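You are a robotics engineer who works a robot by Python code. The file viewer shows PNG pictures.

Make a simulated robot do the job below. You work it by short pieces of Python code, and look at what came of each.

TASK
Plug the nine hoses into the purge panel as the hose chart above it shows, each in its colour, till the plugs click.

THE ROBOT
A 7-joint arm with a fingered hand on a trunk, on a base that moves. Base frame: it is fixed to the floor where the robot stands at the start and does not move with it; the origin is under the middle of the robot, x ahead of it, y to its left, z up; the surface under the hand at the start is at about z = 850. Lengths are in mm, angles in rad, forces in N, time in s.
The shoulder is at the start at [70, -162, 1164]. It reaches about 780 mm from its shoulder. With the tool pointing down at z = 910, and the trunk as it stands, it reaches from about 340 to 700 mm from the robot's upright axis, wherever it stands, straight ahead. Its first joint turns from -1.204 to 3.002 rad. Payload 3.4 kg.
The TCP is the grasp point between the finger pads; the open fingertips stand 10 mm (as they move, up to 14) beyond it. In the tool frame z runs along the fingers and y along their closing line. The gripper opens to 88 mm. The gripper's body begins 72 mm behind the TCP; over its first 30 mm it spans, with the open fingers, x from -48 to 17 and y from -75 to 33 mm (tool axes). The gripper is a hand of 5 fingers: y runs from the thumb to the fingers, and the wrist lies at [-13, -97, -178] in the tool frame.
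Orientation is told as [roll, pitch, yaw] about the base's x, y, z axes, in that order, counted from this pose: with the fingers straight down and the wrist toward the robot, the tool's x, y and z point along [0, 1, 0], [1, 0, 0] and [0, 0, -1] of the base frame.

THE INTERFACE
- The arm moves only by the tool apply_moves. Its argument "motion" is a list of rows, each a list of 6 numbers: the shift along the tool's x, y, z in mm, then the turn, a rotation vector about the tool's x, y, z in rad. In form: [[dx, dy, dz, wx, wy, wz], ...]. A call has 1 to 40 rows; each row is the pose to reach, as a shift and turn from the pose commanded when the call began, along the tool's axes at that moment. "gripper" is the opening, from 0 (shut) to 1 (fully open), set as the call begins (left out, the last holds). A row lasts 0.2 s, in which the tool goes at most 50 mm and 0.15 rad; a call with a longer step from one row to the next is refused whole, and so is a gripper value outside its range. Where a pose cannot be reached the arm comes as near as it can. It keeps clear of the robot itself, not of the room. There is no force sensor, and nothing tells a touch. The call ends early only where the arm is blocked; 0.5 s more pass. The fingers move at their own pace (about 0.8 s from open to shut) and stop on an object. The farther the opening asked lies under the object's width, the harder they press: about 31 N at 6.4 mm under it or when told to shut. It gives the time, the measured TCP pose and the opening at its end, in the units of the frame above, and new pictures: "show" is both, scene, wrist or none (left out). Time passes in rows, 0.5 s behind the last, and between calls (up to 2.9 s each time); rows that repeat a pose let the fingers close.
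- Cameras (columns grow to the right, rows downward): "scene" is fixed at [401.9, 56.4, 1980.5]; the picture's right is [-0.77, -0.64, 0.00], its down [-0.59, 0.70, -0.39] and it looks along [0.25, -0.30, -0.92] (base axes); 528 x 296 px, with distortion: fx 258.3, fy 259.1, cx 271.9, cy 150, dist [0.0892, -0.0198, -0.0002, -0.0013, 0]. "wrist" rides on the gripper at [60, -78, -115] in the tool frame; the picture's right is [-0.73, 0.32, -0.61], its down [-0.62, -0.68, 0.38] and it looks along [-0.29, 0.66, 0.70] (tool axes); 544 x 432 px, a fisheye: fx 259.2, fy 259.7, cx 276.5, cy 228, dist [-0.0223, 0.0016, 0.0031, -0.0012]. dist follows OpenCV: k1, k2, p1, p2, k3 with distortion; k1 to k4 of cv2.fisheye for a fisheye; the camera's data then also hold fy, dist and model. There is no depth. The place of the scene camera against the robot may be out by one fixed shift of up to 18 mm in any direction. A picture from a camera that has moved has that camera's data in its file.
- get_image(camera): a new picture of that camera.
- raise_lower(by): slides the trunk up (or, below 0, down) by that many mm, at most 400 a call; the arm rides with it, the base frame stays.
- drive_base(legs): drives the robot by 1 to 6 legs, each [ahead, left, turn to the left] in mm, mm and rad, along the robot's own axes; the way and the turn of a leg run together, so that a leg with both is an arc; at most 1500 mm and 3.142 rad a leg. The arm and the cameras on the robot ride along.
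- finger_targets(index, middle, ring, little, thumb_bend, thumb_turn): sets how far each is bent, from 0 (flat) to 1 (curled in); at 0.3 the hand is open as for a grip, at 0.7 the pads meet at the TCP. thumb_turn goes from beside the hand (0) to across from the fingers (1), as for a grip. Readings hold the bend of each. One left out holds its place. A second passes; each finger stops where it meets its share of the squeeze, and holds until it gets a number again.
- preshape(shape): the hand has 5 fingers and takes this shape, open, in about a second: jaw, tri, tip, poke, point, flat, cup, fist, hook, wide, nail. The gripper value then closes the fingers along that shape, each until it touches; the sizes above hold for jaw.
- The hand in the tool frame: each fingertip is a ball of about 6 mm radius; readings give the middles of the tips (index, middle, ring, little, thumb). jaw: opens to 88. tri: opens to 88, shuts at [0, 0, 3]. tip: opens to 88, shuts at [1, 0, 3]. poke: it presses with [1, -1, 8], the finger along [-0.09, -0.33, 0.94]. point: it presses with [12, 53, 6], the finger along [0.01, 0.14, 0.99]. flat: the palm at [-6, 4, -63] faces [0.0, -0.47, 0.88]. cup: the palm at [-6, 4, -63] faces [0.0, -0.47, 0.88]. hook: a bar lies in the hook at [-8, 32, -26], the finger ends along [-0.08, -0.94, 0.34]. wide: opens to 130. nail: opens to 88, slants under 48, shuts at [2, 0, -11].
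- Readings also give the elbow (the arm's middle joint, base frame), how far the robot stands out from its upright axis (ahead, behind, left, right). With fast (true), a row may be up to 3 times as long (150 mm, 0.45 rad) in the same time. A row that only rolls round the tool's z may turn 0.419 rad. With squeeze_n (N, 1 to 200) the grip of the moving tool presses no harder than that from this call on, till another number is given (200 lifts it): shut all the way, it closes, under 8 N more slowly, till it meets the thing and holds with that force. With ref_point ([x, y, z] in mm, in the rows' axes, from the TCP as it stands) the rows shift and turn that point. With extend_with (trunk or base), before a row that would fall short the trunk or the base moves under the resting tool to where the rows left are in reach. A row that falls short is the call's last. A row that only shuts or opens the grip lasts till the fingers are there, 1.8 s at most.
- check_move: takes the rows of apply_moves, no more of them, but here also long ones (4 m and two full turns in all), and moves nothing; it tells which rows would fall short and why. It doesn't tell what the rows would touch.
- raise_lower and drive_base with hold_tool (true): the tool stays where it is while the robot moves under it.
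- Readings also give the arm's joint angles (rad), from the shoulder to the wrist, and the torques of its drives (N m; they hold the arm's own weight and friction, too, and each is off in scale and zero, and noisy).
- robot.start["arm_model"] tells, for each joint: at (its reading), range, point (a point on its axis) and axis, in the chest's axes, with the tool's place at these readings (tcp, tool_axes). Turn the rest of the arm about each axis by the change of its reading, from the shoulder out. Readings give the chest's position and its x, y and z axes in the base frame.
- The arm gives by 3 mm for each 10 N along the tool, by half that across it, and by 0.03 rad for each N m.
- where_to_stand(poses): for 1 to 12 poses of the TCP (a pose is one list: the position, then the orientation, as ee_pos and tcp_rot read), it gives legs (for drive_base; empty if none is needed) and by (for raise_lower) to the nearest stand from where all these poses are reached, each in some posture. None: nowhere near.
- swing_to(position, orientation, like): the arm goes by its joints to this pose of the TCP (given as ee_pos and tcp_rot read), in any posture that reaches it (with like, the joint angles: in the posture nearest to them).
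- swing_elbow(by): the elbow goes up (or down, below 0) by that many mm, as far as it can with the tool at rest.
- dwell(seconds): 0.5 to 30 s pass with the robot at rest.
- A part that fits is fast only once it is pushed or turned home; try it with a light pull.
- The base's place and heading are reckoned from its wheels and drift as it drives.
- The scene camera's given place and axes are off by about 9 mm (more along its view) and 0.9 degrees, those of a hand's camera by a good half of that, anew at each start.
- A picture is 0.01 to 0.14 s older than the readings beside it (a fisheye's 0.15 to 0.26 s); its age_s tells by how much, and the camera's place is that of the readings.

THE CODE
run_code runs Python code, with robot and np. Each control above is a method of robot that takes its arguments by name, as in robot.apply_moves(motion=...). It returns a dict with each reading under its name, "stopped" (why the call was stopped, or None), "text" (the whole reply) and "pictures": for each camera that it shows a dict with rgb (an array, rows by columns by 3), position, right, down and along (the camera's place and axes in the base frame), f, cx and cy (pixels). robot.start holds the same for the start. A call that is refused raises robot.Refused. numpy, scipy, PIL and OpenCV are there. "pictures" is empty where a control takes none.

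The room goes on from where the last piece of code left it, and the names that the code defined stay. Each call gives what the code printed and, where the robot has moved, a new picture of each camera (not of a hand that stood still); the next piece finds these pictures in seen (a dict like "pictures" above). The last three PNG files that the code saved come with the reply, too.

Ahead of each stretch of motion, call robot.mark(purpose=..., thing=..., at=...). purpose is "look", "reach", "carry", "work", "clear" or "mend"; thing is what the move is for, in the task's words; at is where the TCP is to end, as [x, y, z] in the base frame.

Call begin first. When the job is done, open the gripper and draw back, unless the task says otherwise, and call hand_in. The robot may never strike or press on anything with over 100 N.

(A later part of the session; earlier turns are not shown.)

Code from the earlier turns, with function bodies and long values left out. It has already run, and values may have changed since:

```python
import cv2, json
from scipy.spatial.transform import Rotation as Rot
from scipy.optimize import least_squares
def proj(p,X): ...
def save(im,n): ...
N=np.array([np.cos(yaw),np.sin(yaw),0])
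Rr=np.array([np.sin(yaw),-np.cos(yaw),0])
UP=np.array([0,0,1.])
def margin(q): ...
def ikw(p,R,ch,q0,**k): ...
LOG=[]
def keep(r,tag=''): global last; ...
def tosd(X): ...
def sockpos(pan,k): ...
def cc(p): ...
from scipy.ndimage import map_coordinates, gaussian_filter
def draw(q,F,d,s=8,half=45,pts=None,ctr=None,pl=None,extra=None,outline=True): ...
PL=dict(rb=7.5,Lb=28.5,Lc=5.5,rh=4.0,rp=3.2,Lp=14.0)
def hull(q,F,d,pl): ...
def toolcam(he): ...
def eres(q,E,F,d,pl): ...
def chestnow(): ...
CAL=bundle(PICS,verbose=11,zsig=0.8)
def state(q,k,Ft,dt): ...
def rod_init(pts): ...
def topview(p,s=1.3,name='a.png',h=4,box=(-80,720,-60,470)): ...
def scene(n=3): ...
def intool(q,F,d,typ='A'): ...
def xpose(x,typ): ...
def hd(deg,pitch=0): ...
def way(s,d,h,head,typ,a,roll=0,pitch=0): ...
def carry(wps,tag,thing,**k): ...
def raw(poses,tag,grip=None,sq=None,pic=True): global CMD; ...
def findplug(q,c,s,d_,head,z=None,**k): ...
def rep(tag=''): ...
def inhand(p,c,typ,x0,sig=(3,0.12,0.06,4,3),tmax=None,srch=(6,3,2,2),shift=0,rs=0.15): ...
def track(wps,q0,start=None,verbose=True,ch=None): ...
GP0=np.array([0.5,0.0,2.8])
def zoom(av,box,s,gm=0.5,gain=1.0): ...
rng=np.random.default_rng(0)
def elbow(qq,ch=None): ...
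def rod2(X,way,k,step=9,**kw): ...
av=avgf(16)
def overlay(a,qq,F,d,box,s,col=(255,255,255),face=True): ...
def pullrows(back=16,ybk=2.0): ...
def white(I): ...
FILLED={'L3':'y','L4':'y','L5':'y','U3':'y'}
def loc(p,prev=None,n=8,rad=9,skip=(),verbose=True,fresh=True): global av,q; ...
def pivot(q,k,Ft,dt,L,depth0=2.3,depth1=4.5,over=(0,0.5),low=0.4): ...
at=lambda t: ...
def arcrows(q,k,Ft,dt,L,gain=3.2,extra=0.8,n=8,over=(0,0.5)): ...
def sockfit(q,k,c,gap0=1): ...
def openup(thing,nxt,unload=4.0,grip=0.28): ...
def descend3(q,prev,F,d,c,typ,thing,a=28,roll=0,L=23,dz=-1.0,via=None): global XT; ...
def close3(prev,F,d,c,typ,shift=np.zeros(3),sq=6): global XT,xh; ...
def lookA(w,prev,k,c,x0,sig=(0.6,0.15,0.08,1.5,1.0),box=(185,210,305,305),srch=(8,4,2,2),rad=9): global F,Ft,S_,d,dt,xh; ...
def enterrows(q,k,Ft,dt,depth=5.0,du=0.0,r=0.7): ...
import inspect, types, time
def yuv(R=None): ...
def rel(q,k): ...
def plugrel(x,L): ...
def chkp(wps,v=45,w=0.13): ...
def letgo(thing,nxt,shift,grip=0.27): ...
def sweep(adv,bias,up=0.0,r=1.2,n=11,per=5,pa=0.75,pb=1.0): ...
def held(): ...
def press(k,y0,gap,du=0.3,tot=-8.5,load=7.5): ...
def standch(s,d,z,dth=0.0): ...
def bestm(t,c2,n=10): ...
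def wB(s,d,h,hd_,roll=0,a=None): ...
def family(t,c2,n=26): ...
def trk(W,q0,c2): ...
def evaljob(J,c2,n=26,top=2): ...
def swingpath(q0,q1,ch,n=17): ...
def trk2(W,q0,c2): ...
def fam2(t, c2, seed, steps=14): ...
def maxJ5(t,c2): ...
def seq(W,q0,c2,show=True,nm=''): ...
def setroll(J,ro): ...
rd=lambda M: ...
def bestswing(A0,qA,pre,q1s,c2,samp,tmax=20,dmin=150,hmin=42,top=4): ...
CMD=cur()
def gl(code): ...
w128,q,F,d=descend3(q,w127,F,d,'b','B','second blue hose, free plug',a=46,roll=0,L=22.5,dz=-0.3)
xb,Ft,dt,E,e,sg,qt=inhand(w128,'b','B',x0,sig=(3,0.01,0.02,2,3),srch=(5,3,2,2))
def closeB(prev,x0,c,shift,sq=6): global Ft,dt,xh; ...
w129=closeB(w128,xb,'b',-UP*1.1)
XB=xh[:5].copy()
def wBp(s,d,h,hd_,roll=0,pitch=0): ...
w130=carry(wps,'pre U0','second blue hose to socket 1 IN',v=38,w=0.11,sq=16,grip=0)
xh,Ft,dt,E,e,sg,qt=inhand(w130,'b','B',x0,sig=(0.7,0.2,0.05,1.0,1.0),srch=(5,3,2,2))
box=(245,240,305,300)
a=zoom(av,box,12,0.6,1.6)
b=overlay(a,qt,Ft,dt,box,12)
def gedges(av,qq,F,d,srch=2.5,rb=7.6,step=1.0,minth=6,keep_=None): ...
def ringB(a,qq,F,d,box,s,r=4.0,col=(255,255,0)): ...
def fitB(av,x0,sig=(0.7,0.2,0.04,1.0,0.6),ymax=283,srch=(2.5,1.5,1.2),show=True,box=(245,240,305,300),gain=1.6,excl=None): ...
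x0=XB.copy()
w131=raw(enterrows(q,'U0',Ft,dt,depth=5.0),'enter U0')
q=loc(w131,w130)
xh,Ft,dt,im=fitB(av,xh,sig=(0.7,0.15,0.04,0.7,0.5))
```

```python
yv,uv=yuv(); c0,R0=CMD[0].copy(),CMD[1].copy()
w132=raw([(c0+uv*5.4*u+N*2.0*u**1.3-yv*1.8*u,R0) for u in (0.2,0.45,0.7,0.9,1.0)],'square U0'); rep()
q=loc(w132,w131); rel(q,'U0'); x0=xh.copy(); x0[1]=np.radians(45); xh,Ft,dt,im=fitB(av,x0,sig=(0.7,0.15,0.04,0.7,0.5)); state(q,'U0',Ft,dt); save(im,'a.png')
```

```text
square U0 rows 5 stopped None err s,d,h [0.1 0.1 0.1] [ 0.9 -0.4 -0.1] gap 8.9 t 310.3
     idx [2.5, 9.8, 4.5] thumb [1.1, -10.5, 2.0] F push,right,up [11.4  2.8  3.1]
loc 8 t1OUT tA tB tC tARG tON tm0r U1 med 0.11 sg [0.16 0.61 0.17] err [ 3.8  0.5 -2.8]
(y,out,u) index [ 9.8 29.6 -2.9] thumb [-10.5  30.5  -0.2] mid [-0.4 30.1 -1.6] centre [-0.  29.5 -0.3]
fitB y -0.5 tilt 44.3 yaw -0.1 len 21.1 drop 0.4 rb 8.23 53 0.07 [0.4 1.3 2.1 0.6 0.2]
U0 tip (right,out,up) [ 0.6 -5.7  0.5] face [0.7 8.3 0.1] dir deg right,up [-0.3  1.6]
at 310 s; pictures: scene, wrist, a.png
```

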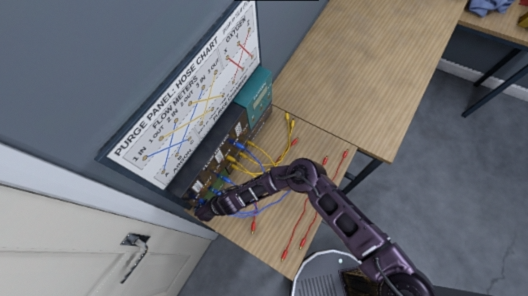

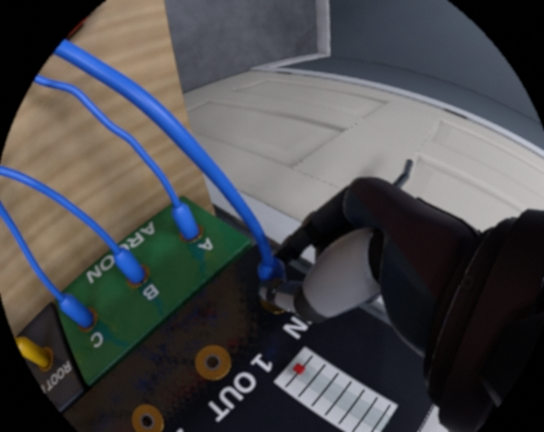

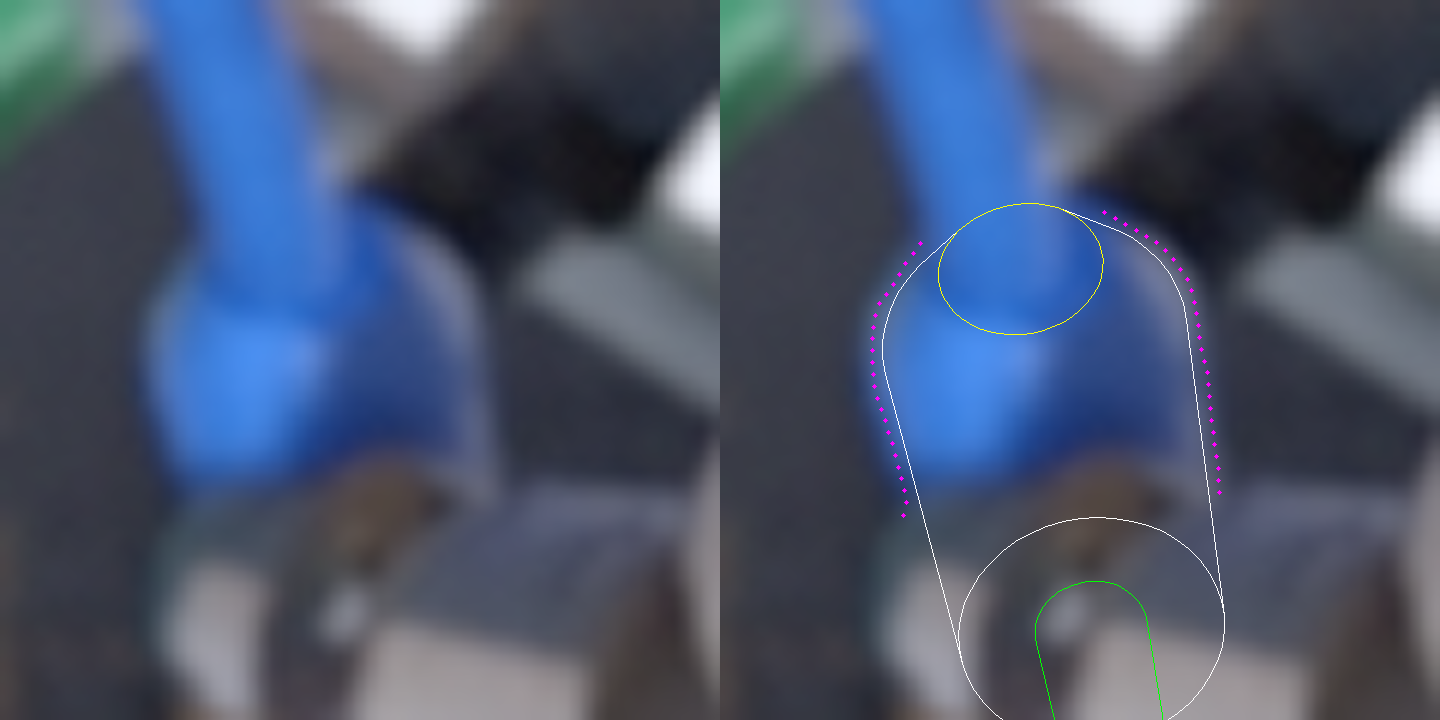

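```python
def seatB2(q,av,k,box=(240,232,305,300),gain=1.6,s=11):
    S_=sockpos(CAL['pan'],k); a=zoom(av,box,s,0.6,gain); return np.hstack([a,ringB(overlay(a,q,S_,N,box,s),q,S_,N,box,s)])
w133=press('U0',0.0,7.6,du=0.7,tot=-8.0)
q=loc(w133,w132); rel(q,'U0'); save(seatB2(q,av,'U0'),'a.png')
```

```text
firm rows 4 stopped None err s,d,h [-1.4  1.3 -0.8] None gap 9.3 t 311.4
     idx [2.5, 9.8, 4.5] thumb [1.6, -10.3, 0.8] F push,right,up [11.8  0.4  2. ]
squeeze rows 3 stopped None err s,d,h [-3.   2.5 -2. ] None gap 8.4 t 312.0
     idx [0.8, 11.7, 4.0] thumb [1.2, -9.2, 1.3] F push,right,up [12.  -0.2  0.5]
push U0 rows 11 stopped None err s,d,h [-3.   5.9 -0.4] [-3.   6.7 -3.1] gap 9.3 t 314.5
     idx [1.2, 13.2, 4.8] thumb [1.7, -6.6, -0.2] F push,right,up [22.2 -0.5 -1.2]
loc 7 t1OUT tA tB tC tON tm0r U1 med 0.11 sg [0.13 0.59 0.2 ] err [ 0.8  6.  -3.5]
(y,out,u) index [ 8.2 19.1 -1. ] thumb [-11.6  22.9   2.1] mid [-1.7 21.   0.5] centre [-5.  19.9  0.8]
at 315 s; pictures: scene, wrist, a.png
```

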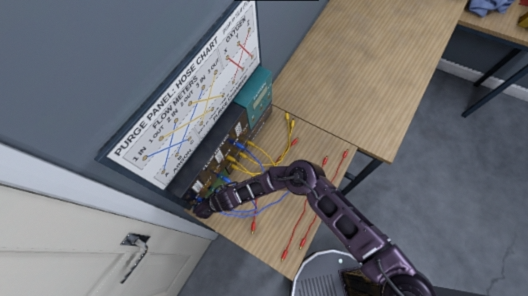

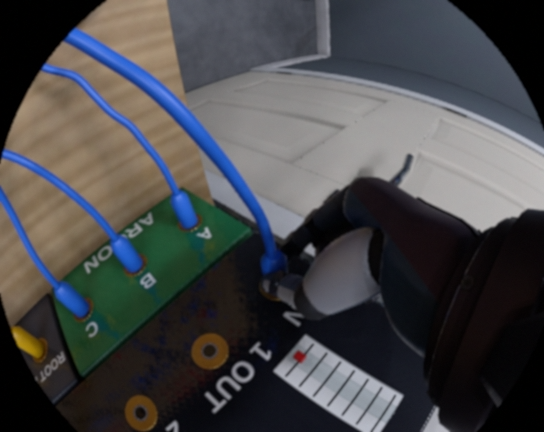

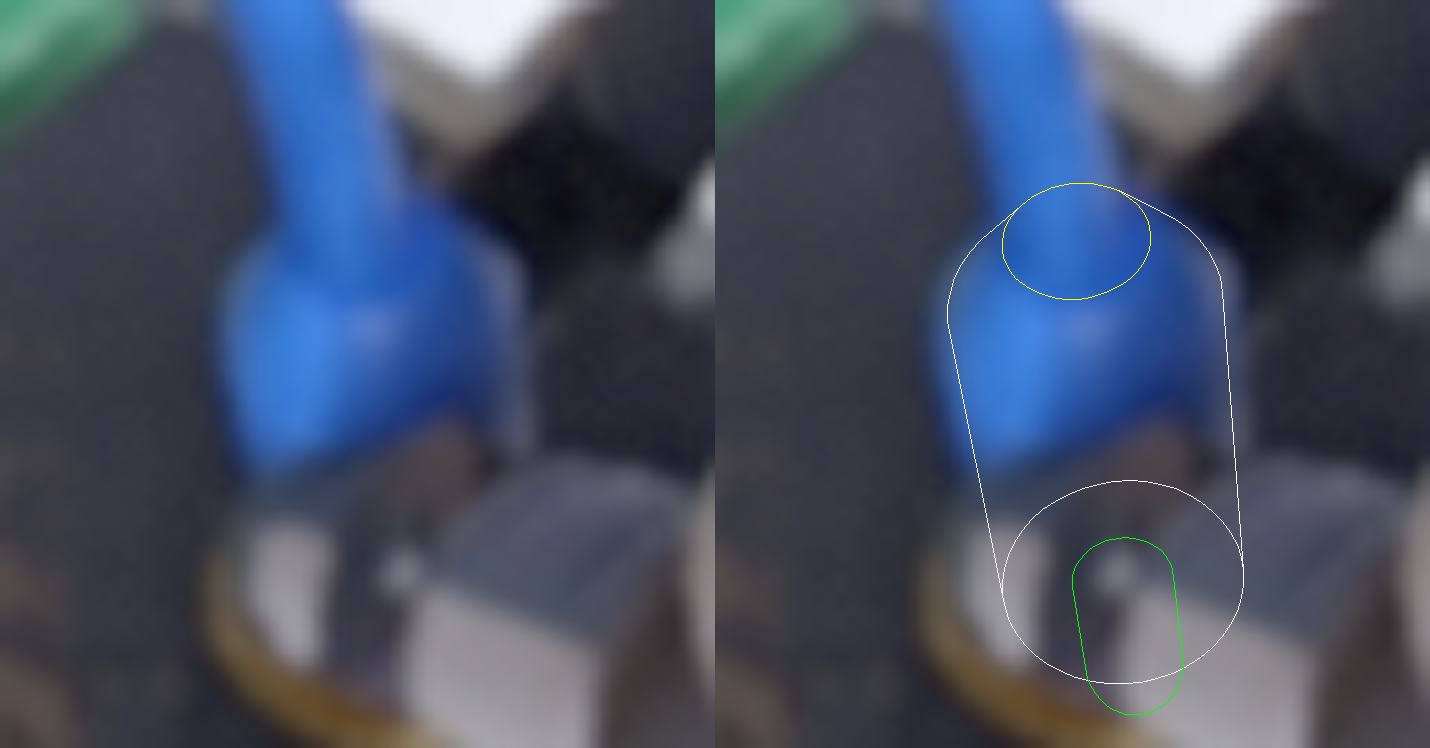

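```python
robot.mark(purpose='work',thing='blue plug in socket 1 IN',at=[float(v) for v in CMD[0]-N*13])
w134=raw(pullrows(13.5,4.5),'pull U0'); rep()
q=loc(w134,w132); rel(q,'U0'); save(seatB2(q,av,'U0'),'a.png')
save(topview(scene(),1.6),'b.png')
```

```text
pull U0 rows 3 stopped None err s,d,h [ 0.8 -4.6 -1.8] [ 0.7 -4.2 -1.6] gap 10.2 t 315.4
     idx [-0.1, 13.0, 3.1] thumb [0.2, -6.7, 1.0] F push,right,up [0.7 2.9 1.2]
loc 7 t1OUT tA tB tC tON tm0r U1 med 0.11 sg [0.13 0.59 0.19] err [ 4.9 -5.4 -2.6]
(y,out,u) index [ 8.3 21.3  0.4] thumb [-11.4  23.1   1.6] mid [-1.5 22.2  1. ] centre [-4.7 22.   0.1]
at 315 s; pictures: scene, wrist, a.png, b.png
```

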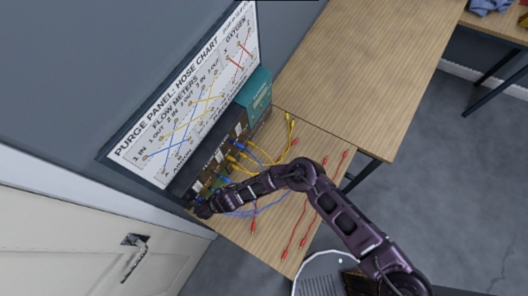

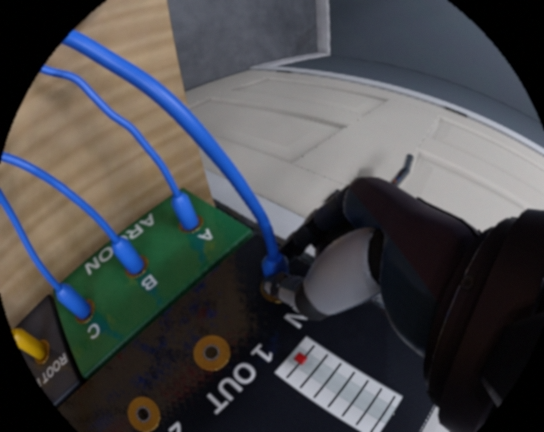

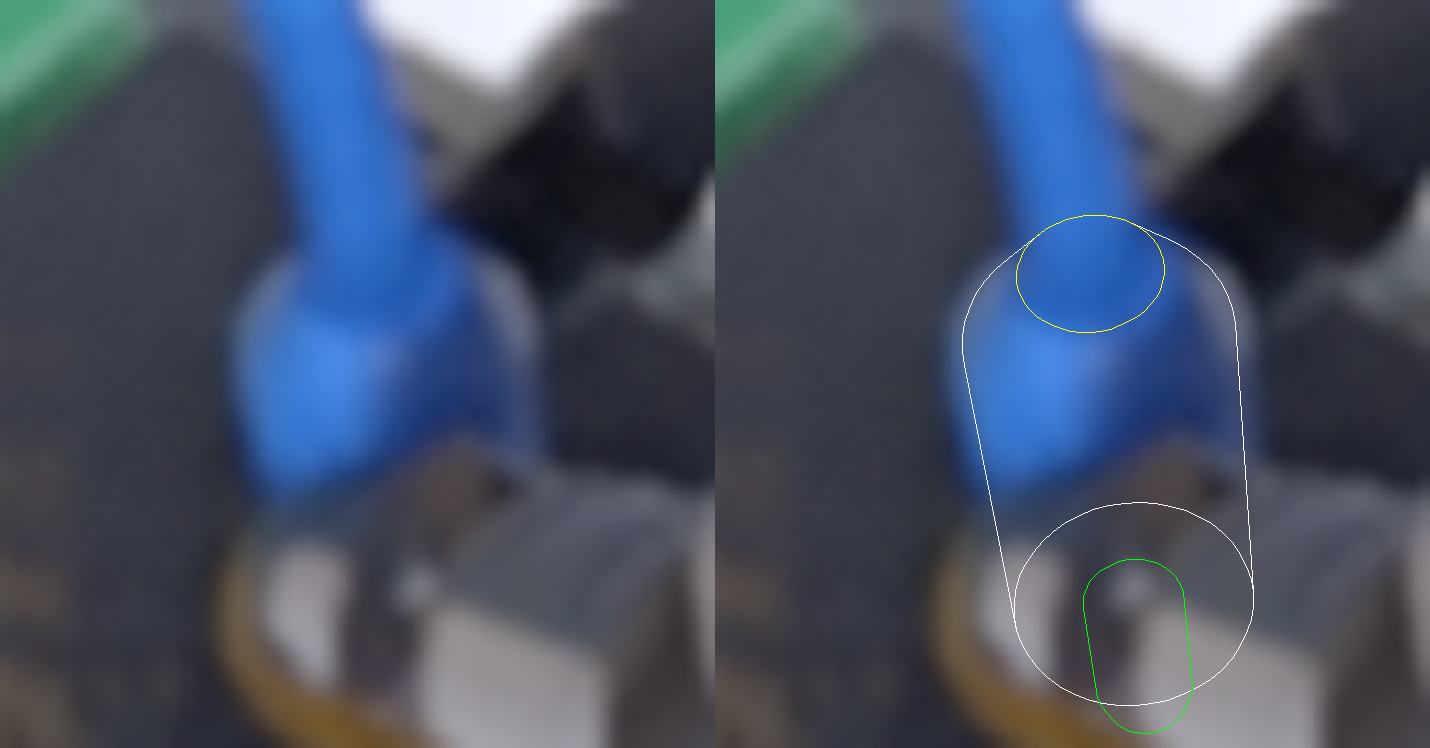

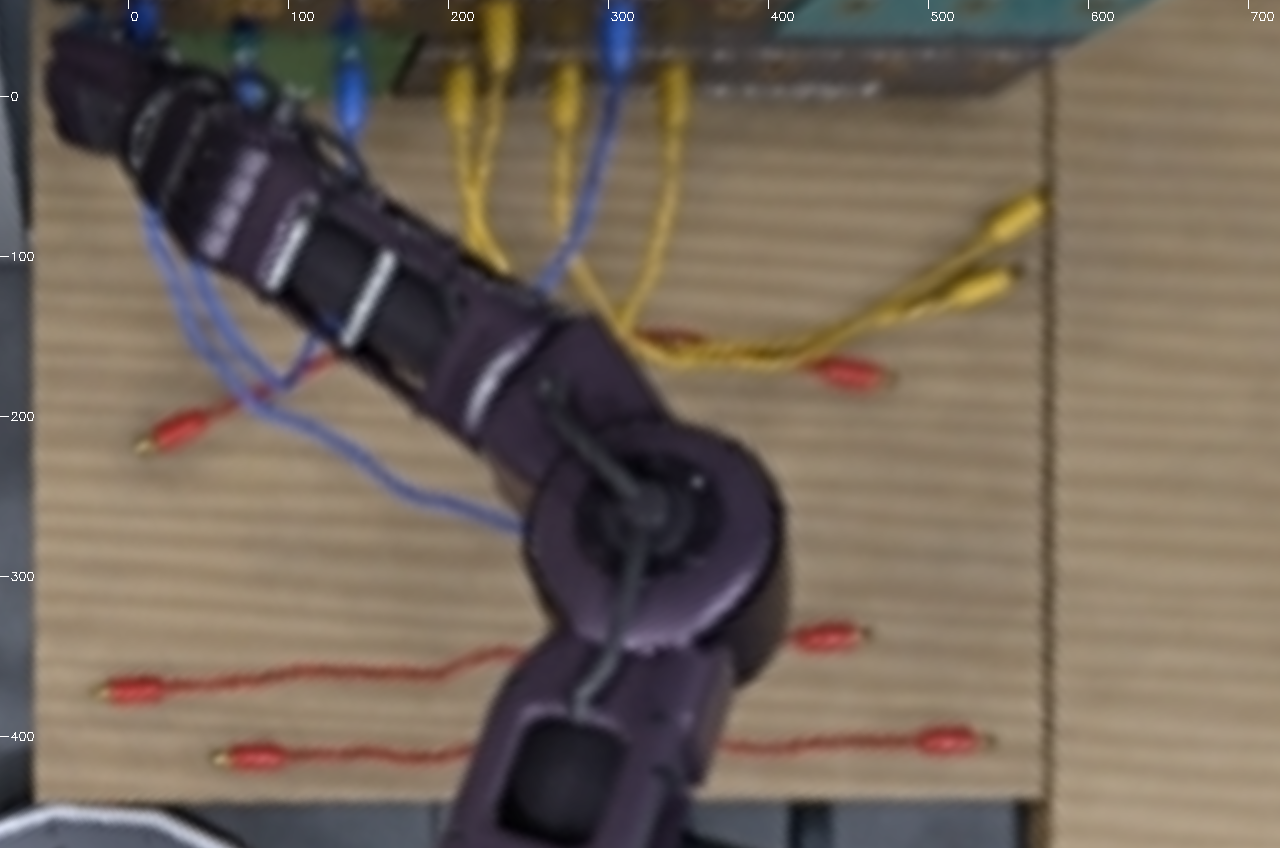

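```python
F3,d3,_=findplug(cc(w127),'b',305,291,-108,srch=(14,7,3,2))
P3=tosd(F3-d3*23); h3=np.degrees(np.arctan2(d3@-Rr,d3@N)); print(P3,h3)
yv,uv=yuv(); sh=N*4+yv*3.0; c0,R0=CMD[0]+sh,CMD[1].copy()
def wBa(s,d,h,hd_,roll=0,pitch=0,a=46): return way(s,d,h,hd_,'B',a,roll,pitch)
ret=[(c0+uv*24-N*18,R0),wBa(30,110,215,-14,-22),wBa(170,230,160,-70,-14)]
for z in (1388,1430):
  c2=standch(-25.8,748.8,z); up_=UP*(z-1388)
  for a in (46,42,38):
    print(z,a)
    Qa=seq([(c0,R0)]+ret+[wBa(P3[0]-2,P3[1],52,h3,0,0,a),wBa(P3[0],P3[1],8,h3,0,0,a)],last['joint angles'],c2,nm='reach')
    for ro in (-10,-22,-32):
        J=[(P3[0],P3[1],8,h3,0,0),(P3[0]-8,P3[1]-10,48,h3+4,0.1*ro,2),(240,200,135,-72,0.7*ro,8),(175,115,200,-28,ro,10),(135,66,177,-4,ro,3),(129,48,159,0,max(ro,-24),0),(129,14,163,0,max(ro,-24),0)]
        seq([wBa(*j,a) for j in J],Qa[-1],c2,nm='carry %d'%ro)
```

```text
plug face [301.7 292.4   7.4] head -109.0 rb 7.75 202 0.27 [0.04 0.04 0.  ]
[279.944 284.915   7.4  ] -109.0235299215922
1388 46
   reach 0.0 end [0.67, 1.09, -2.11, 1.37, 0.54, -1.23, 2.02] step 0.28 |J6|min 0.34 worst joint 6 [184. 349. 400.]
   carry -10 -0.11 end [1.35, 1.27, -2.41, 0.96, -2.33, -0.45, 3.0] step 0.91 |J6|min 0.19 worst joint 7 [198. 324. 495.]
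   carry -22 0.07 end [1.35, 1.31, -2.24, 1.08, 0.09, 0.16, 0.34] step 0.24 |J6|min 0.0 worst joint 6 [205. 327. 500.]
   carry -32 0.03 end [1.53, 1.26, -2.54, 1.1, 0.56, 0.15, -0.03] step 0.29 |J6|min 0.03 worst joint 3 [191. 318. 512.]
1388 42
   reach 0.02 end [0.54, 1.15, -1.91, 1.41, 0.44, -1.21, 2.01] step 0.28 |J6|min 0.34 worst joint 6 [205. 360. 405.]
   carry -10 -1 end [1.44, 1.25, -2.57, 0.98, -2.25, -0.46, 3.0] step 9.0 |J6|min 0.1 worst joint 7 [192. 319. 501.]
   carry -22 -0.43 end [0.73, 1.33, -1.31, 1.04, 2.06, -0.35, -1.87] step 1.23 |J6|min 0.18 worst joint 6 [219. 342. 469.]
   carry -32 0.06 end [0.89, 1.33, -1.52, 1.06, 2.03, -0.32, -1.8] step 0.74 |J6|min 0.19 worst joint 6 [215. 338. 477.]
1388 38
   reach 0.04 end [0.53, 1.19, -1.9, 1.45, 0.4, -1.16, 2.07] step 0.28 |J6|min 0.34 worst joint 6 [214. 361. 413.]
   carry -10 0.15 end [1.02, 1.3, -1.79, 0.86, -0.1, 0.49, 0.6] step 0.46 |J6|min 0.06 worst joint 6 [205. 331. 476.]
   carry -22 -0.14 end [0.78, 1.3, -1.32, 0.99, 2.03, -0.44, -1.82] step 0.94 |J6|min 0.26 worst joint 6 [212. 338. 468.]
   carry -32 0.16 end [0.89, 1.31, -1.47, 1.0, 1.99, -0.42, -1.76] step 0.64 |J6|min 0.3 worst joint 6 [209. 334. 474.]
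1430 46
   reach 0.03 end [0.36, 0.98, -1.69, 1.12, 0.44, -1.19, 1.87] step 0.29 |J6|min 0.34 worst joint 6 [184. 383. 397.]
   carry -10 0.03 end [1.07, 1.15, -2.26, 0.76, -2.23, -0.55, 2.97] step 0.69 |J6|min 0.3 worst joint 7 [175. 322. 496.]
   carry -22 0.11 end [0.77, 1.23, -1.52, 0.91, -0.38, 0.22, 0.61] step 0.27 |J6|min 0.04 worst joint 6 [199. 337. 489.]
   carry -32 0.13 end [1.05, 1.22, -1.99, 0.93, 0.19, 0.18, 0.2] step 0.25 |J6|min 0.0 worst joint 6 [187. 324. 506.]
1430 42
   reach 0.06 end [0.34, 1.02, -1.67, 1.17, 0.4, -1.15, 1.93] step 0.29 |J6|min 0.34 worst joint 6 [195. 382. 405.]
   carry -10 -1 end [1.21, 1.11, -2.57, 0.78, -2.07, -0.59, 3.0] step 9.0 |J6|min 0.21 worst joint 7 [162. 313. 506.]
   carry -22 0.17 end [1.07, 1.2, -2.01, 0.87, 0.01, 0.26, 0.46] step 0.28 |J6|min 0.07 worst joint 6 [181. 321. 505.]
   carry -32 0.18 end [1.27, 1.14, -2.39, 0.89, 0.48, 0.25, 0.15] step 0.34 |J6|min 0.06 worst joint 3 [165. 311. 518.]
1430 38
   reach 0.08 end [0.32, 1.06, -1.66, 1.22, 0.36, -1.1, 2.0] step 0.29 |J6|min 0.34 worst joint 6 [204. 382. 413.]
   carry -10 -1 end [1.26, 1.14, -2.57, 0.86, -2.1, -0.53, 3.0] step 9.0 |J6|min 0.18 worst joint 7 [168. 313. 515.]
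   carry -22 0.18 end [1.26, 1.12, -2.39, 0.81, 0.3, 0.34, 0.4] step 0.5 |J6|min 0.14 worst joint 3 [159. 309. 515.]
   carry -32 -0.12 end [0.68, 1.18, -1.21, 0.83, 2.03, -0.44, -1.92] step 0.92 |J6|min 0.26 worst joint 6 [190. 336. 477.]
at 315 s; pictures: none, as the robot has not moved
```

```python
c2=chestnow()
pre3=wBa(P3[0]-2,P3[1]+2,58,h3)
W=[wBa(*j) for j in [(P3[0],P3[1],8,h3,0,0),(P3[0]-8,P3[1]-10,48,h3+4,-1,2),(240,200,135,-72,-10,8),(175,115,200,-28,-15,10),(135,66,177,-4,-15,3),(129,48,159,0,-15,0),(129,14,163,0,-15,0)]]
q3s=[]
for q0_ in fam2(W[0],c2,[-0.15,0.04,0.89,1.45,-0.79,-0.94,0.23],steps=5):
    sc,Q_,s_=trk(W,q0_,c2); print(round(sc,2),q0_.round(2),Q_[-1].round(2),round(s_,2),np.abs(Q_[:,5]).min().round(2),elbow(q0_))
    if sc>0.12: q3s.append(ikw(pre3[0],pre3[1],c2,q0_,wreg=0.03,wlim=0.001)[0])
B0=ret[0]; qB=track([B0],last['joint angles'],verbose=False)[-1]
res3=bestswing(B0,qB,pre3,q3s,c2,lambda:(rng.uniform(0,330),rng.uniform(200,400),rng.uniform(90,240),rng.uniform(-110,0),'B',rng.uniform(10,50),rng.uniform(-35,10)),tmax=35,dmin=190,hmin=50,top=6)
```

```text
-0.34 [-0.4   0.57  0.11  1.38 -0.38 -1.32  0.96] [ 0.57  1.34 -1.15  1.03 -0.57  0.31  0.76] 1.14 0.13 [225. 537. 287.]
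-0.48 [-0.35  0.38  0.36  1.38 -0.56 -1.22  0.74] [ 0.67  1.35 -1.29  1.03 -0.44  0.3   0.68] 1.28 0.13 [187. 566. 260.]
0.13 [-0.25  0.2   0.62  1.38 -0.73 -1.07  0.53] [ 0.07  1.03  0.04  1.02  1.53 -0.69 -1.98] 0.67 0.33 [139. 581. 239.]
0.37 [-0.11  0.05  0.88  1.38 -0.87 -0.9   0.34] [ 0.08  0.96  0.16  1.02  1.41 -0.77 -1.99] 0.41 0.56 [ 86. 581. 228.]
0.33 [ 0.06 -0.06  1.16  1.38 -0.99 -0.72  0.15] [ 0.1   0.91  0.26  1.02  1.32 -0.83 -2.01] 0.33 0.7 [ 35. 565. 227.]
0.26 [ 0.24 -0.11  1.44  1.38 -1.06 -0.52 -0.05] [ 0.14  0.83  0.39  1.02  1.19 -0.92 -2.05] 0.26 0.52 [ -8. 538. 235.]
0.23 [ 0.42 -0.11  1.7   1.38 -1.07 -0.34 -0.29] [ 0.17  0.79  0.46  1.02  1.12 -0.97 -2.08] 0.25 0.34 [-38. 504. 251.]
0.22 [ 0.55 -0.08  1.89  1.38 -0.95 -0.21 -0.58] [ 0.19  0.76  0.51  1.02  1.07 -1.   -2.1 ] 0.25 0.21 [-52. 476. 266.]
0.22 [ 0.62 -0.05  2.    1.38 -0.71 -0.15 -0.92] [ 0.22  0.72  0.58  1.02  1.   -1.05 -2.13] 0.25 0.15 [-57. 459. 276.]
1336 [47, 308, 118, -27, 'B', 47, 7] [ 0.2  1.3 -1.5  2.1 -0.8 -1.4  1.3] [-0.3  0.2  0.6  1.6 -0.6 -1.2  0.4] [[46, 310, 121], [-46, 236, 150], [-23, 170, 173], [106, 164, 139], [276, 286, 60]] 135 57
1481 [281, 290, 106, -26, 'B', 48, 3] [ 0.2  1.5 -2.   1.6 -1.2 -1.3  2.1] [-0.3  0.2  0.6  1.6 -0.6 -1.2  0.4] [[280, 292, 108], [85, 221, 82], [19, 169, 113], [106, 164, 112], [276, 286, 60]] 137 56
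1486 [39, 237, 123, -32, 'B', 50, -33] [ 0.8  1.2 -1.6  2.   0.2 -1.4  0.5] [-0.3  0.2  0.6  1.6 -0.6 -1.2  0.4] [[37, 238, 125], [-103, 200, 153], [-109, 158, 172], [36, 151, 127], [276, 286, 60]] 106 57
1548 [34, 220, 124, -32, 'B', 38, -12] [ 0.6  1.4 -1.5  2.   0.  -1.   0.8] [-0.3  0.2  0.6  1.6 -0.6 -1.2  0.4] [[33, 221, 126], [-96, 172, 168], [-91, 128, 192], [56, 133, 143], [276, 286, 60]] 89 57
1555 [224, 303, 96, -30, 'B', 37, 7] [ 0.2  1.5 -1.9  1.8 -1.2 -1.2  2.1] [-0.3  0.2  0.6  1.6 -0.6 -1.2  0.4] [[224, 305, 99], [37, 224, 96], [-12, 161, 138], [97, 152, 129], [276, 286, 60]] 125 57
1568 [27, 242, 103, -97, 'B', 13, -13] [ 0.8  1.3 -1.5  1.9  0.6 -1.2  1.7] [-0.3  0.2  0.6  1.6 -0.6 -1.2  0.4] [[27, 241, 106], [-109, 197, 132], [-119, 153, 152], [29, 146, 112], [276, 286, 60]] 103 57
at 315 s; pictures: none, as the robot has not moved
```

```python
aP=43
reach=[ret[0],wBa(35,110,212,-14,-22),wBa(175,225,150,-62,-16,0,40),wBa(P3[0]-4,P3[1]-2,44,h3+8,-2,0,aP)]
Qa=seq([(c0,R0)]+reach+[wBa(P3[0],P3[1],8,h3,0,0,aP)],last['joint angles'],c2,nm='reach')
def J3(p):
    return [wBa(P3[0],P3[1],8,h3,0,0,aP),wBa(P3[0]-8,P3[1]-10,46,h3+p[0],p[1],0,aP),wBa(p[2],p[3],p[4],p[5],p[6],p[7],aP),wBa(175,p[8],p[9],p[10],p[11],p[12],aP),wBa(135,66,177,-3,0.5*(p[11]+p[13]),2,aP),wBa(129,48,159,0,p[13],0,aP),wBa(129,14,163,0,p[13],0,aP)]
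lo=np.array([0,-8,200,170,110,-85,-45,-5,95,180,-40,-45,-5,-30.]); hi=np.array([14,0,260,230,160,-50,0,12,135,215,-12,0,12,0.])
t0=time.time(); R_=[]
while time.time()-t0<40:
    p_=rng.uniform(lo,hi) if len(R_)<60 else np.clip(sorted(R_,key=lambda r:-r[0])[rng.integers(4)][1]+(hi-lo)*0.15*rng.normal(size=14),lo,hi)
    sc,Q_,s_=trk(J3(p_),Qa[-1],c2); R_.append((-1 if sc==-1 else min(margin(Q_[-1])+0.1,0.8-s_,np.abs(Q_[:,5]).min()+0.1,sc+0.3),p_,Q_,s_))
R_.sort(key=lambda r:-r[0]); print(len(R_))
for r in R_[:4]: print(round(r[0],2),r[1].round().tolist(),r[2][-1].round(2),round(r[3],2),np.abs(r[2][:,5]).min().round(2))
```

```text
reach 0.13 end [0.55, 1.15, -1.9, 1.42, 0.45, -1.24, 1.98] step 0.28 |J6|min 0.34 worst joint 6 [206. 361. 403.]
246
0.42 [9.0, -4.0, 251.0, 228.0, 160.0, -50.0, 0.0, -3.0, 116.0, 202.0, -12.0, -41.0, -3.0, -30.0] [ 0.46  1.27 -0.83  1.11  1.4  -0.51 -1.49] 0.38 0.42
0.41 [11.0, -2.0, 253.0, 230.0, 137.0, -52.0, 0.0, -5.0, 135.0, 195.0, -12.0, -45.0, -3.0, -30.0] [ 0.57  1.3  -1.01  1.11  1.45 -0.47 -1.47] 0.39 0.39
0.4 [8.0, -4.0, 246.0, 216.0, 158.0, -50.0, 0.0, -5.0, 113.0, 207.0, -12.0, -43.0, 0.0, -30.0] [ 0.53  1.29 -0.95  1.11  1.44 -0.48 -1.48] 0.4 0.4
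0.4 [8.0, -1.0, 253.0, 227.0, 148.0, -50.0, 0.0, -5.0, 129.0, 197.0, -12.0, -45.0, -3.0, -30.0] [ 0.5   1.28 -0.9   1.11  1.42 -0.49 -1.48] 0.4 0.41
at 315 s; pictures: none, as the robot has not moved
```

```python
P3best=R_[0][1].copy()
letgo('blue plug in socket 1 IN',reach[0][0],sh)
robot.mark(purpose='reach',thing='third blue hose, free plug',at=[float(v) for v in reach[-1][0]])
w135=carry(reach,'pre b3R','third blue hose, free plug',purpose='reach',v=40,w=0.12)
FREE=last
q=loc(w135,w128,rad=12)
F,d,E=findplug(q,'b',301.7,292.4,-109,srch=(10,5,3,2))
save(draw(q,F,d,s=7,half=50,pts=E[:,:2]),'a.png')
```

```text
open rows 2 stopped None err s,d,h [-0.2  0.9 -0.3] None gap 24.5 t 317.1
pre b3R rows 18 stopped None err [0.1 0.3 0.4] [ 0.5  0.4 -0.8] [-0.003 -0.001  0.003] gap 24.4 q [0.517, 1.286, -1.812, 1.62, 0.309, -1.288, 1.888] t 321.8
loc 13 t2OUT t3IN t3OUT tX tY tRI tTI tRO tHO tm2l tm2r tdl tdtl med 0.09 sg [1.05 0.91 1.15] err [ 0.   4.4 -2.1]
plug face [300.6 292.2   7.4] head -107.8 rb 7.82 92 0.12 [0.12 0.17 0.01]
at 322 s; pictures: scene, wrist, a.png
```

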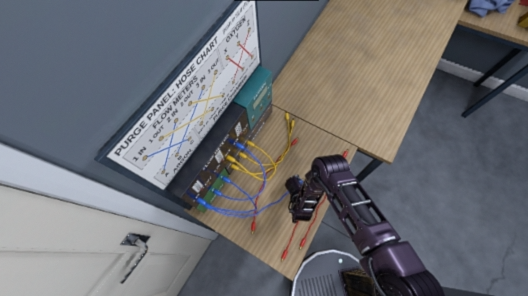

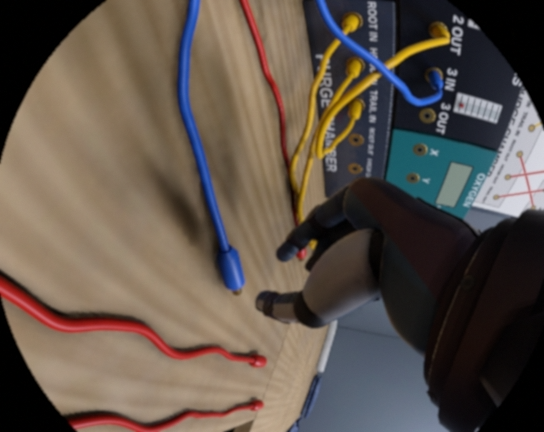

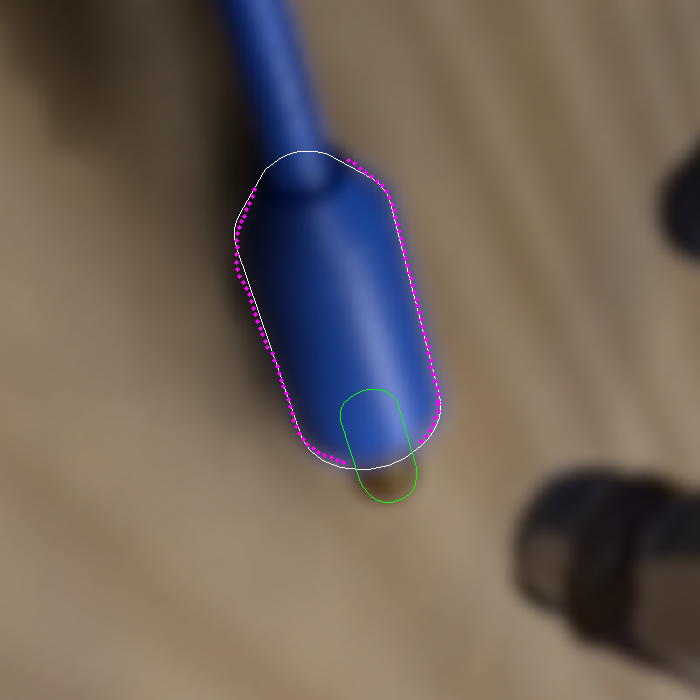

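```python
Fp=(F+F3)/2; dp_=hd(-108.4)
def downB(q,prev,Fp,dp_,c,thing,a,L=23.5,dz=-1.0):
    global xb
    w,q2,F2,d2=descend3(q,prev,Fp,dp_,c,'B',thing,a=a,roll=0,L=L,dz=dz); rep()
    x0=intool(q2,Fp,dp_,'B')
    xb,Ft_,dt_,im=fitB(av,x0,sig=(2,0.01,0.02,1.2,3),ymax=287,gain=2.0,srch=(3,2,1.2)); save(im,'b.png'); return w
w136=downB(q,w135,Fp,dp_,'b','third blue hose, free plug',aP)
```

```text
down rows 4 stopped None err [-0.2  1.  -0.7] [-1.7 -0.3 -1.6] [ 0.006  0.004 -0.001] gap 24.4 q [0.471, 1.155, -1.78, 1.405, 0.41, -1.243, 1.939] t 323.0
loc 12 t3IN t3OUT tX tY tHI tRO tHO tTO tm2l tm2r tdl tdtl med 0.16 sg [1.17 1.19 1.18] err [-0.2  3.3 -0.5]
plug [301.5 292.5   7.4] -108.1 7.72 57 0.06 pinch [278.6 283.8   7.9] [-0.3, 18.1, 3.7] [0.3, -19.7, 1.4]
in tool y -1.1 tilt 42.7 yaw 0.5 len 24.4 drop 0.5
     idx [-0.3, 18.1, 3.7] thumb [0.3, -19.7, 1.4] F push,right,up [-0.5 -0.7  0.1]
in tool y -0.9 tilt 42.8 yaw 0.2 len 24.1 drop 0.5
fitB y -1.2 tilt 42.7 yaw 0.2 len 24.0 drop 0.5 rb 7.67 52 0.11 [0.7 0.5 0.9 1.1 0.4]
at 323 s; pictures: scene, wrist, a.png, b.png
```

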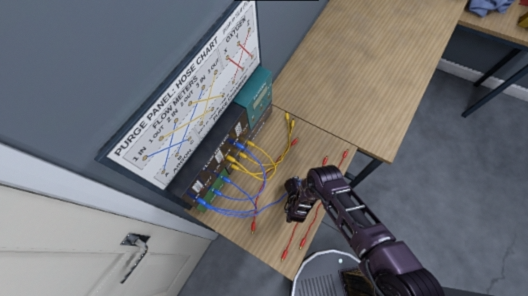

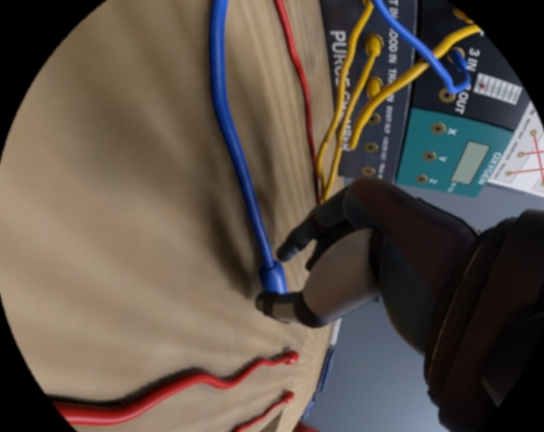

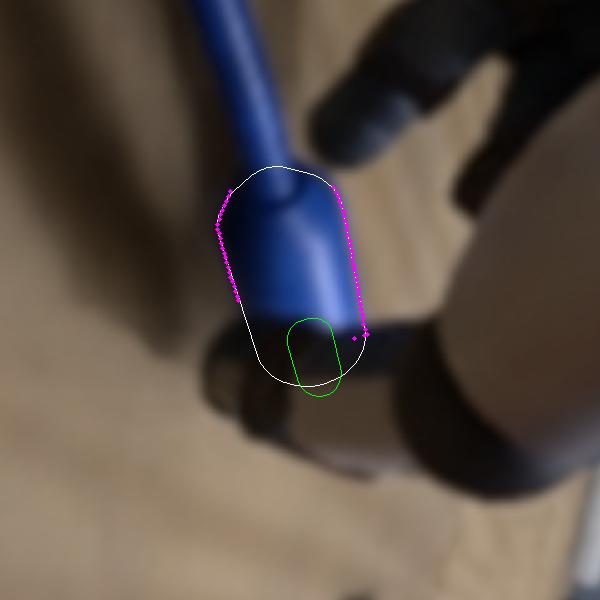

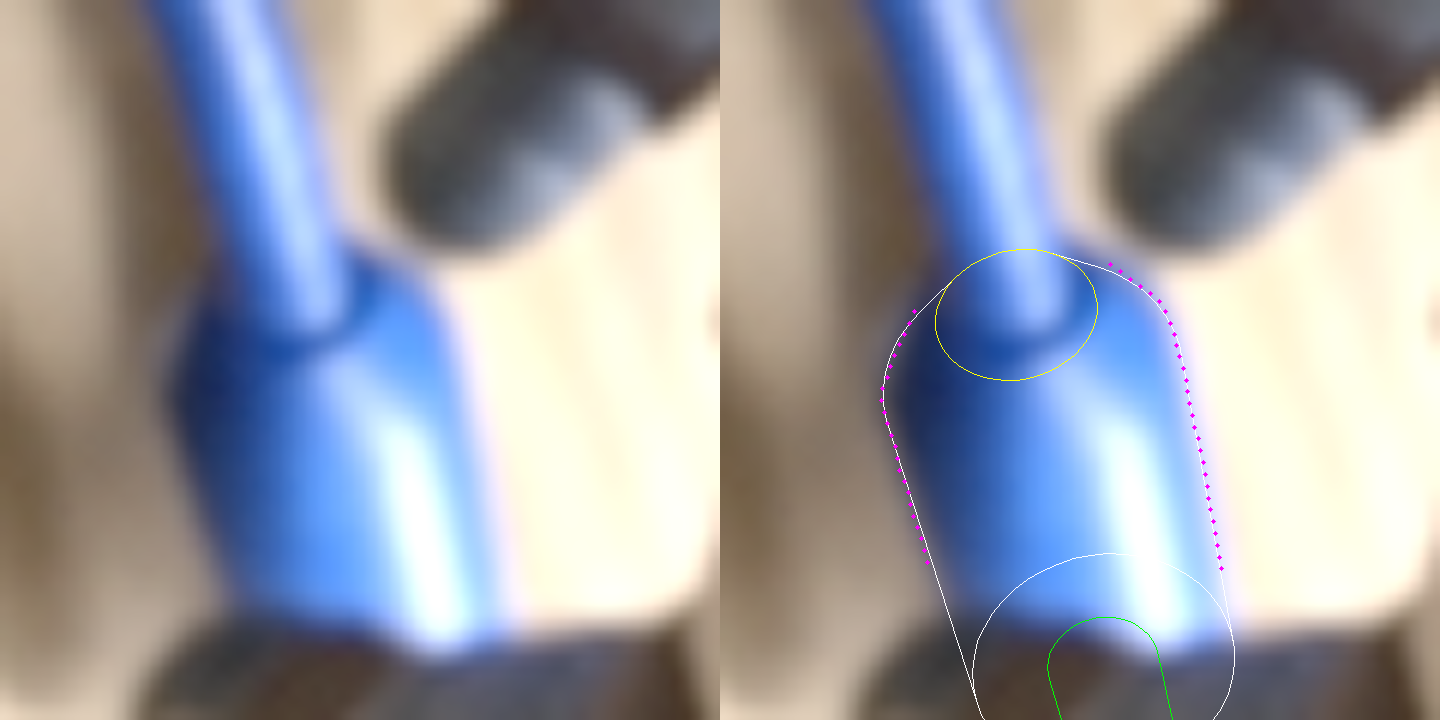

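```python
def closeB(prev,x0,c,shift,sq=6):
    global xh,Ft,dt
    t=(CMD[0]+shift,CMD[1]); w=raw([t,t],'close',grip=0,sq=sq); q2=loc(w,prev,n=8,rad=5); ft=last['fingertips']; rep()
    x0=np.array(x0[:5],float); x0[0]=(ft[0][1]+ft[4][1])/2+0.7
    xh,Ft,dt,im=fitB(av,x0,sig=(1.0,0.02,0.03,1.0,2),ymax=284,gain=2.0); save(im,'a.png'); return w
w137=closeB(w136,xb,'b',-UP*0.6); XB=xh[:5].copy(); FT0=np.array(last['fingertips'])
wps=J3(P3best)[1:]; r=chkp(wps); Q=track(wps,last['joint angles'])
Xr=rod_init(np.array([[301,292],[240,268],[170,245],[80,190],[25,130],[2,60],[0,0]])); p_=P3best
Xs,M=rod2(Xr,[(279,284,7.4,-108,0),(272,275,46,-99,0),(p_[2],p_[3],p_[4],p_[5],p_[7]),(175,p_[8],p_[9],p_[10],p_[12]),(135,66,177,-3,2),(129,48,159,0,0)],'L0',ell=120,mu=0.35,mp=60); print(M[::4].round(1).tolist())
```

```text
close rows 2 stopped None err s,d,h [-0.7 -0.1  0.4] [ 0.3  1.2 -1.1] gap 10.6 t 324.4
loc 12 t3IN t3OUT tX tY tHI tRO tHO tTO tm2l tm2r tdl tdtl med 0.18 sg [1.15 1.21 1.21] err [-0.2  2.8 -3.7]
     idx [1.2, 10.1, 3.6] thumb [0.0, -14.4, 2.9] F push,right,up [ 0.8 -0.7  1. ]
fitB y -1.7 tilt 40.7 yaw 2.6 len 24.6 drop -0.1 rb 6.91 17 0.3 [0.7 2.2 3.2 1.  0.5]
19 every row is in reach
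fingertips at the last pose, as now bent (base frame): [[755.0, -23.0, 1007.0], [727.0, -19.0, 1049.0], [732.0, -13.0, 1062.0], [735.0, -9.0, 1071.0], [759.0, -43.0, 1020.0]]
end [ 0.41  1.24 -0.73  1.08  1.38 -0.54 -1.53] margin 0.17 max step 0.37 J6 -1.24 -0.45 err 0.1
[[-0.1, -0.9], [0.1, -1.0], [0.2, -2.6], [0.6, -3.7], [1.6, -4.3], [3.3, -5.0], [4.7, -5.8], [4.7, -6.3], [3.9, -6.6], [2.8, -6.5], [1.8, -6.1], [0.6, -5.1], [-0.4, -4.1], [-0.9, -3.9]]
at 324 s; pictures: scene, wrist, a.png
```

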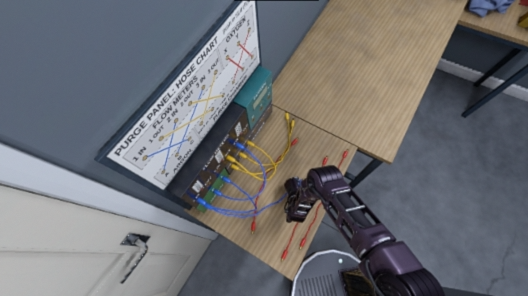

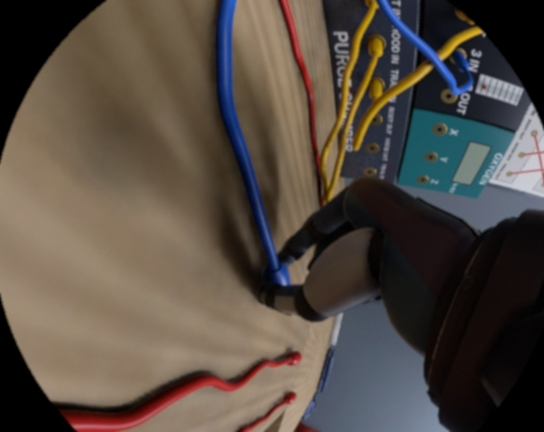

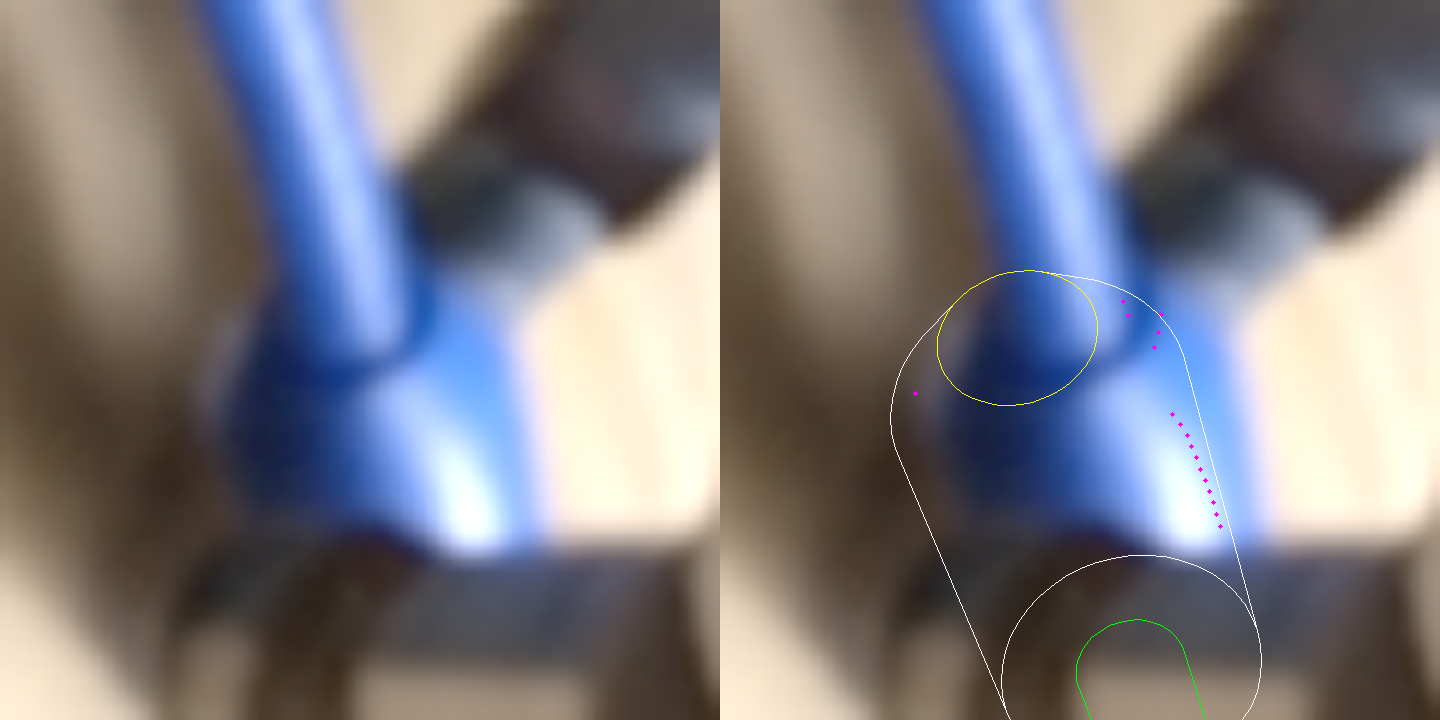

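```python
x0=xb[:5].copy(); x0[4]=-2.0; x0[0]=-1.5
xh,Ft,dt,im=fitB(av,x0,sig=(1.0,0.02,0.03,1.0,2),ymax=284,gain=2.0,srch=(2,1.5,1.2)); save(im,'a.png')
for w in (w135,w136,w137):
    qq=cc(w); print(tosd(qq['tp']+qq['tR']@GP0).round(1),tosd(qq['position']).round(1),Rot.from_matrix(qq['tR']@w['cmd'][1].T).as_rotvec().round(4),w['dp'].round(3))
for tag,r in LOG[-3:]: print(tag,r['joint angles'],r['ee_pos'],r['joint torques'],r['chest position'])
a=np.abs(w136['rgb'].astype(float)-w137['rgb'].astype(float)); save(np.clip(a*4,0,255).astype(np.uint8),'b.png')
```

```text
fitB y -0.8 tilt 42.5 yaw 1.1 len 23.9 drop -2.7 rb 7.32 33 0.09 [0.6 0.9 1.7 0.9 0.3]
[276.  287.3  41.9] [132.2 340.3  91.3] [-0.001  0.002 -0.009] [-4.692 -1.172 -1.636 -0.     0.003 -0.012]
[278.6 283.8   7.9] [129.2 320.3  55.4] [ 0.005  0.006 -0.012] [-1.925 -0.394  0.788  0.001  0.004 -0.011]
[278.6 283.3   4.2] [129.2 320.2  51.6] [ 0.006  0.003 -0.01 ] [-1.95  -0.065 -3.003  0.002  0.002 -0.009]
pre b3R [0.517, 1.286, -1.812, 1.62, 0.309, -1.288, 1.888] [517.7, -220.8, 896.3] [3.97, 9.63, 2.03, 0.03, -0.14, -0.3, -0.08] [4.0, -6.3, 1388.0]
down [0.471, 1.155, -1.78, 1.405, 0.41, -1.243, 1.939] [520.4, -222.6, 859.7] [3.71, 9.9, 1.82, -0.02, -0.28, -0.35, -0.01] [4.0, -6.2, 1388.0]
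close [0.469, 1.154, -1.778, 1.4, 0.41, -1.241, 1.937] [520.6, -222.9, 860.2] [4.48, 9.72, 1.81, -0.11, -0.29, -0.13, -0.03] [3.6, -6.1, 1388.0]
at 324 s; pictures: a.png, b.png
```

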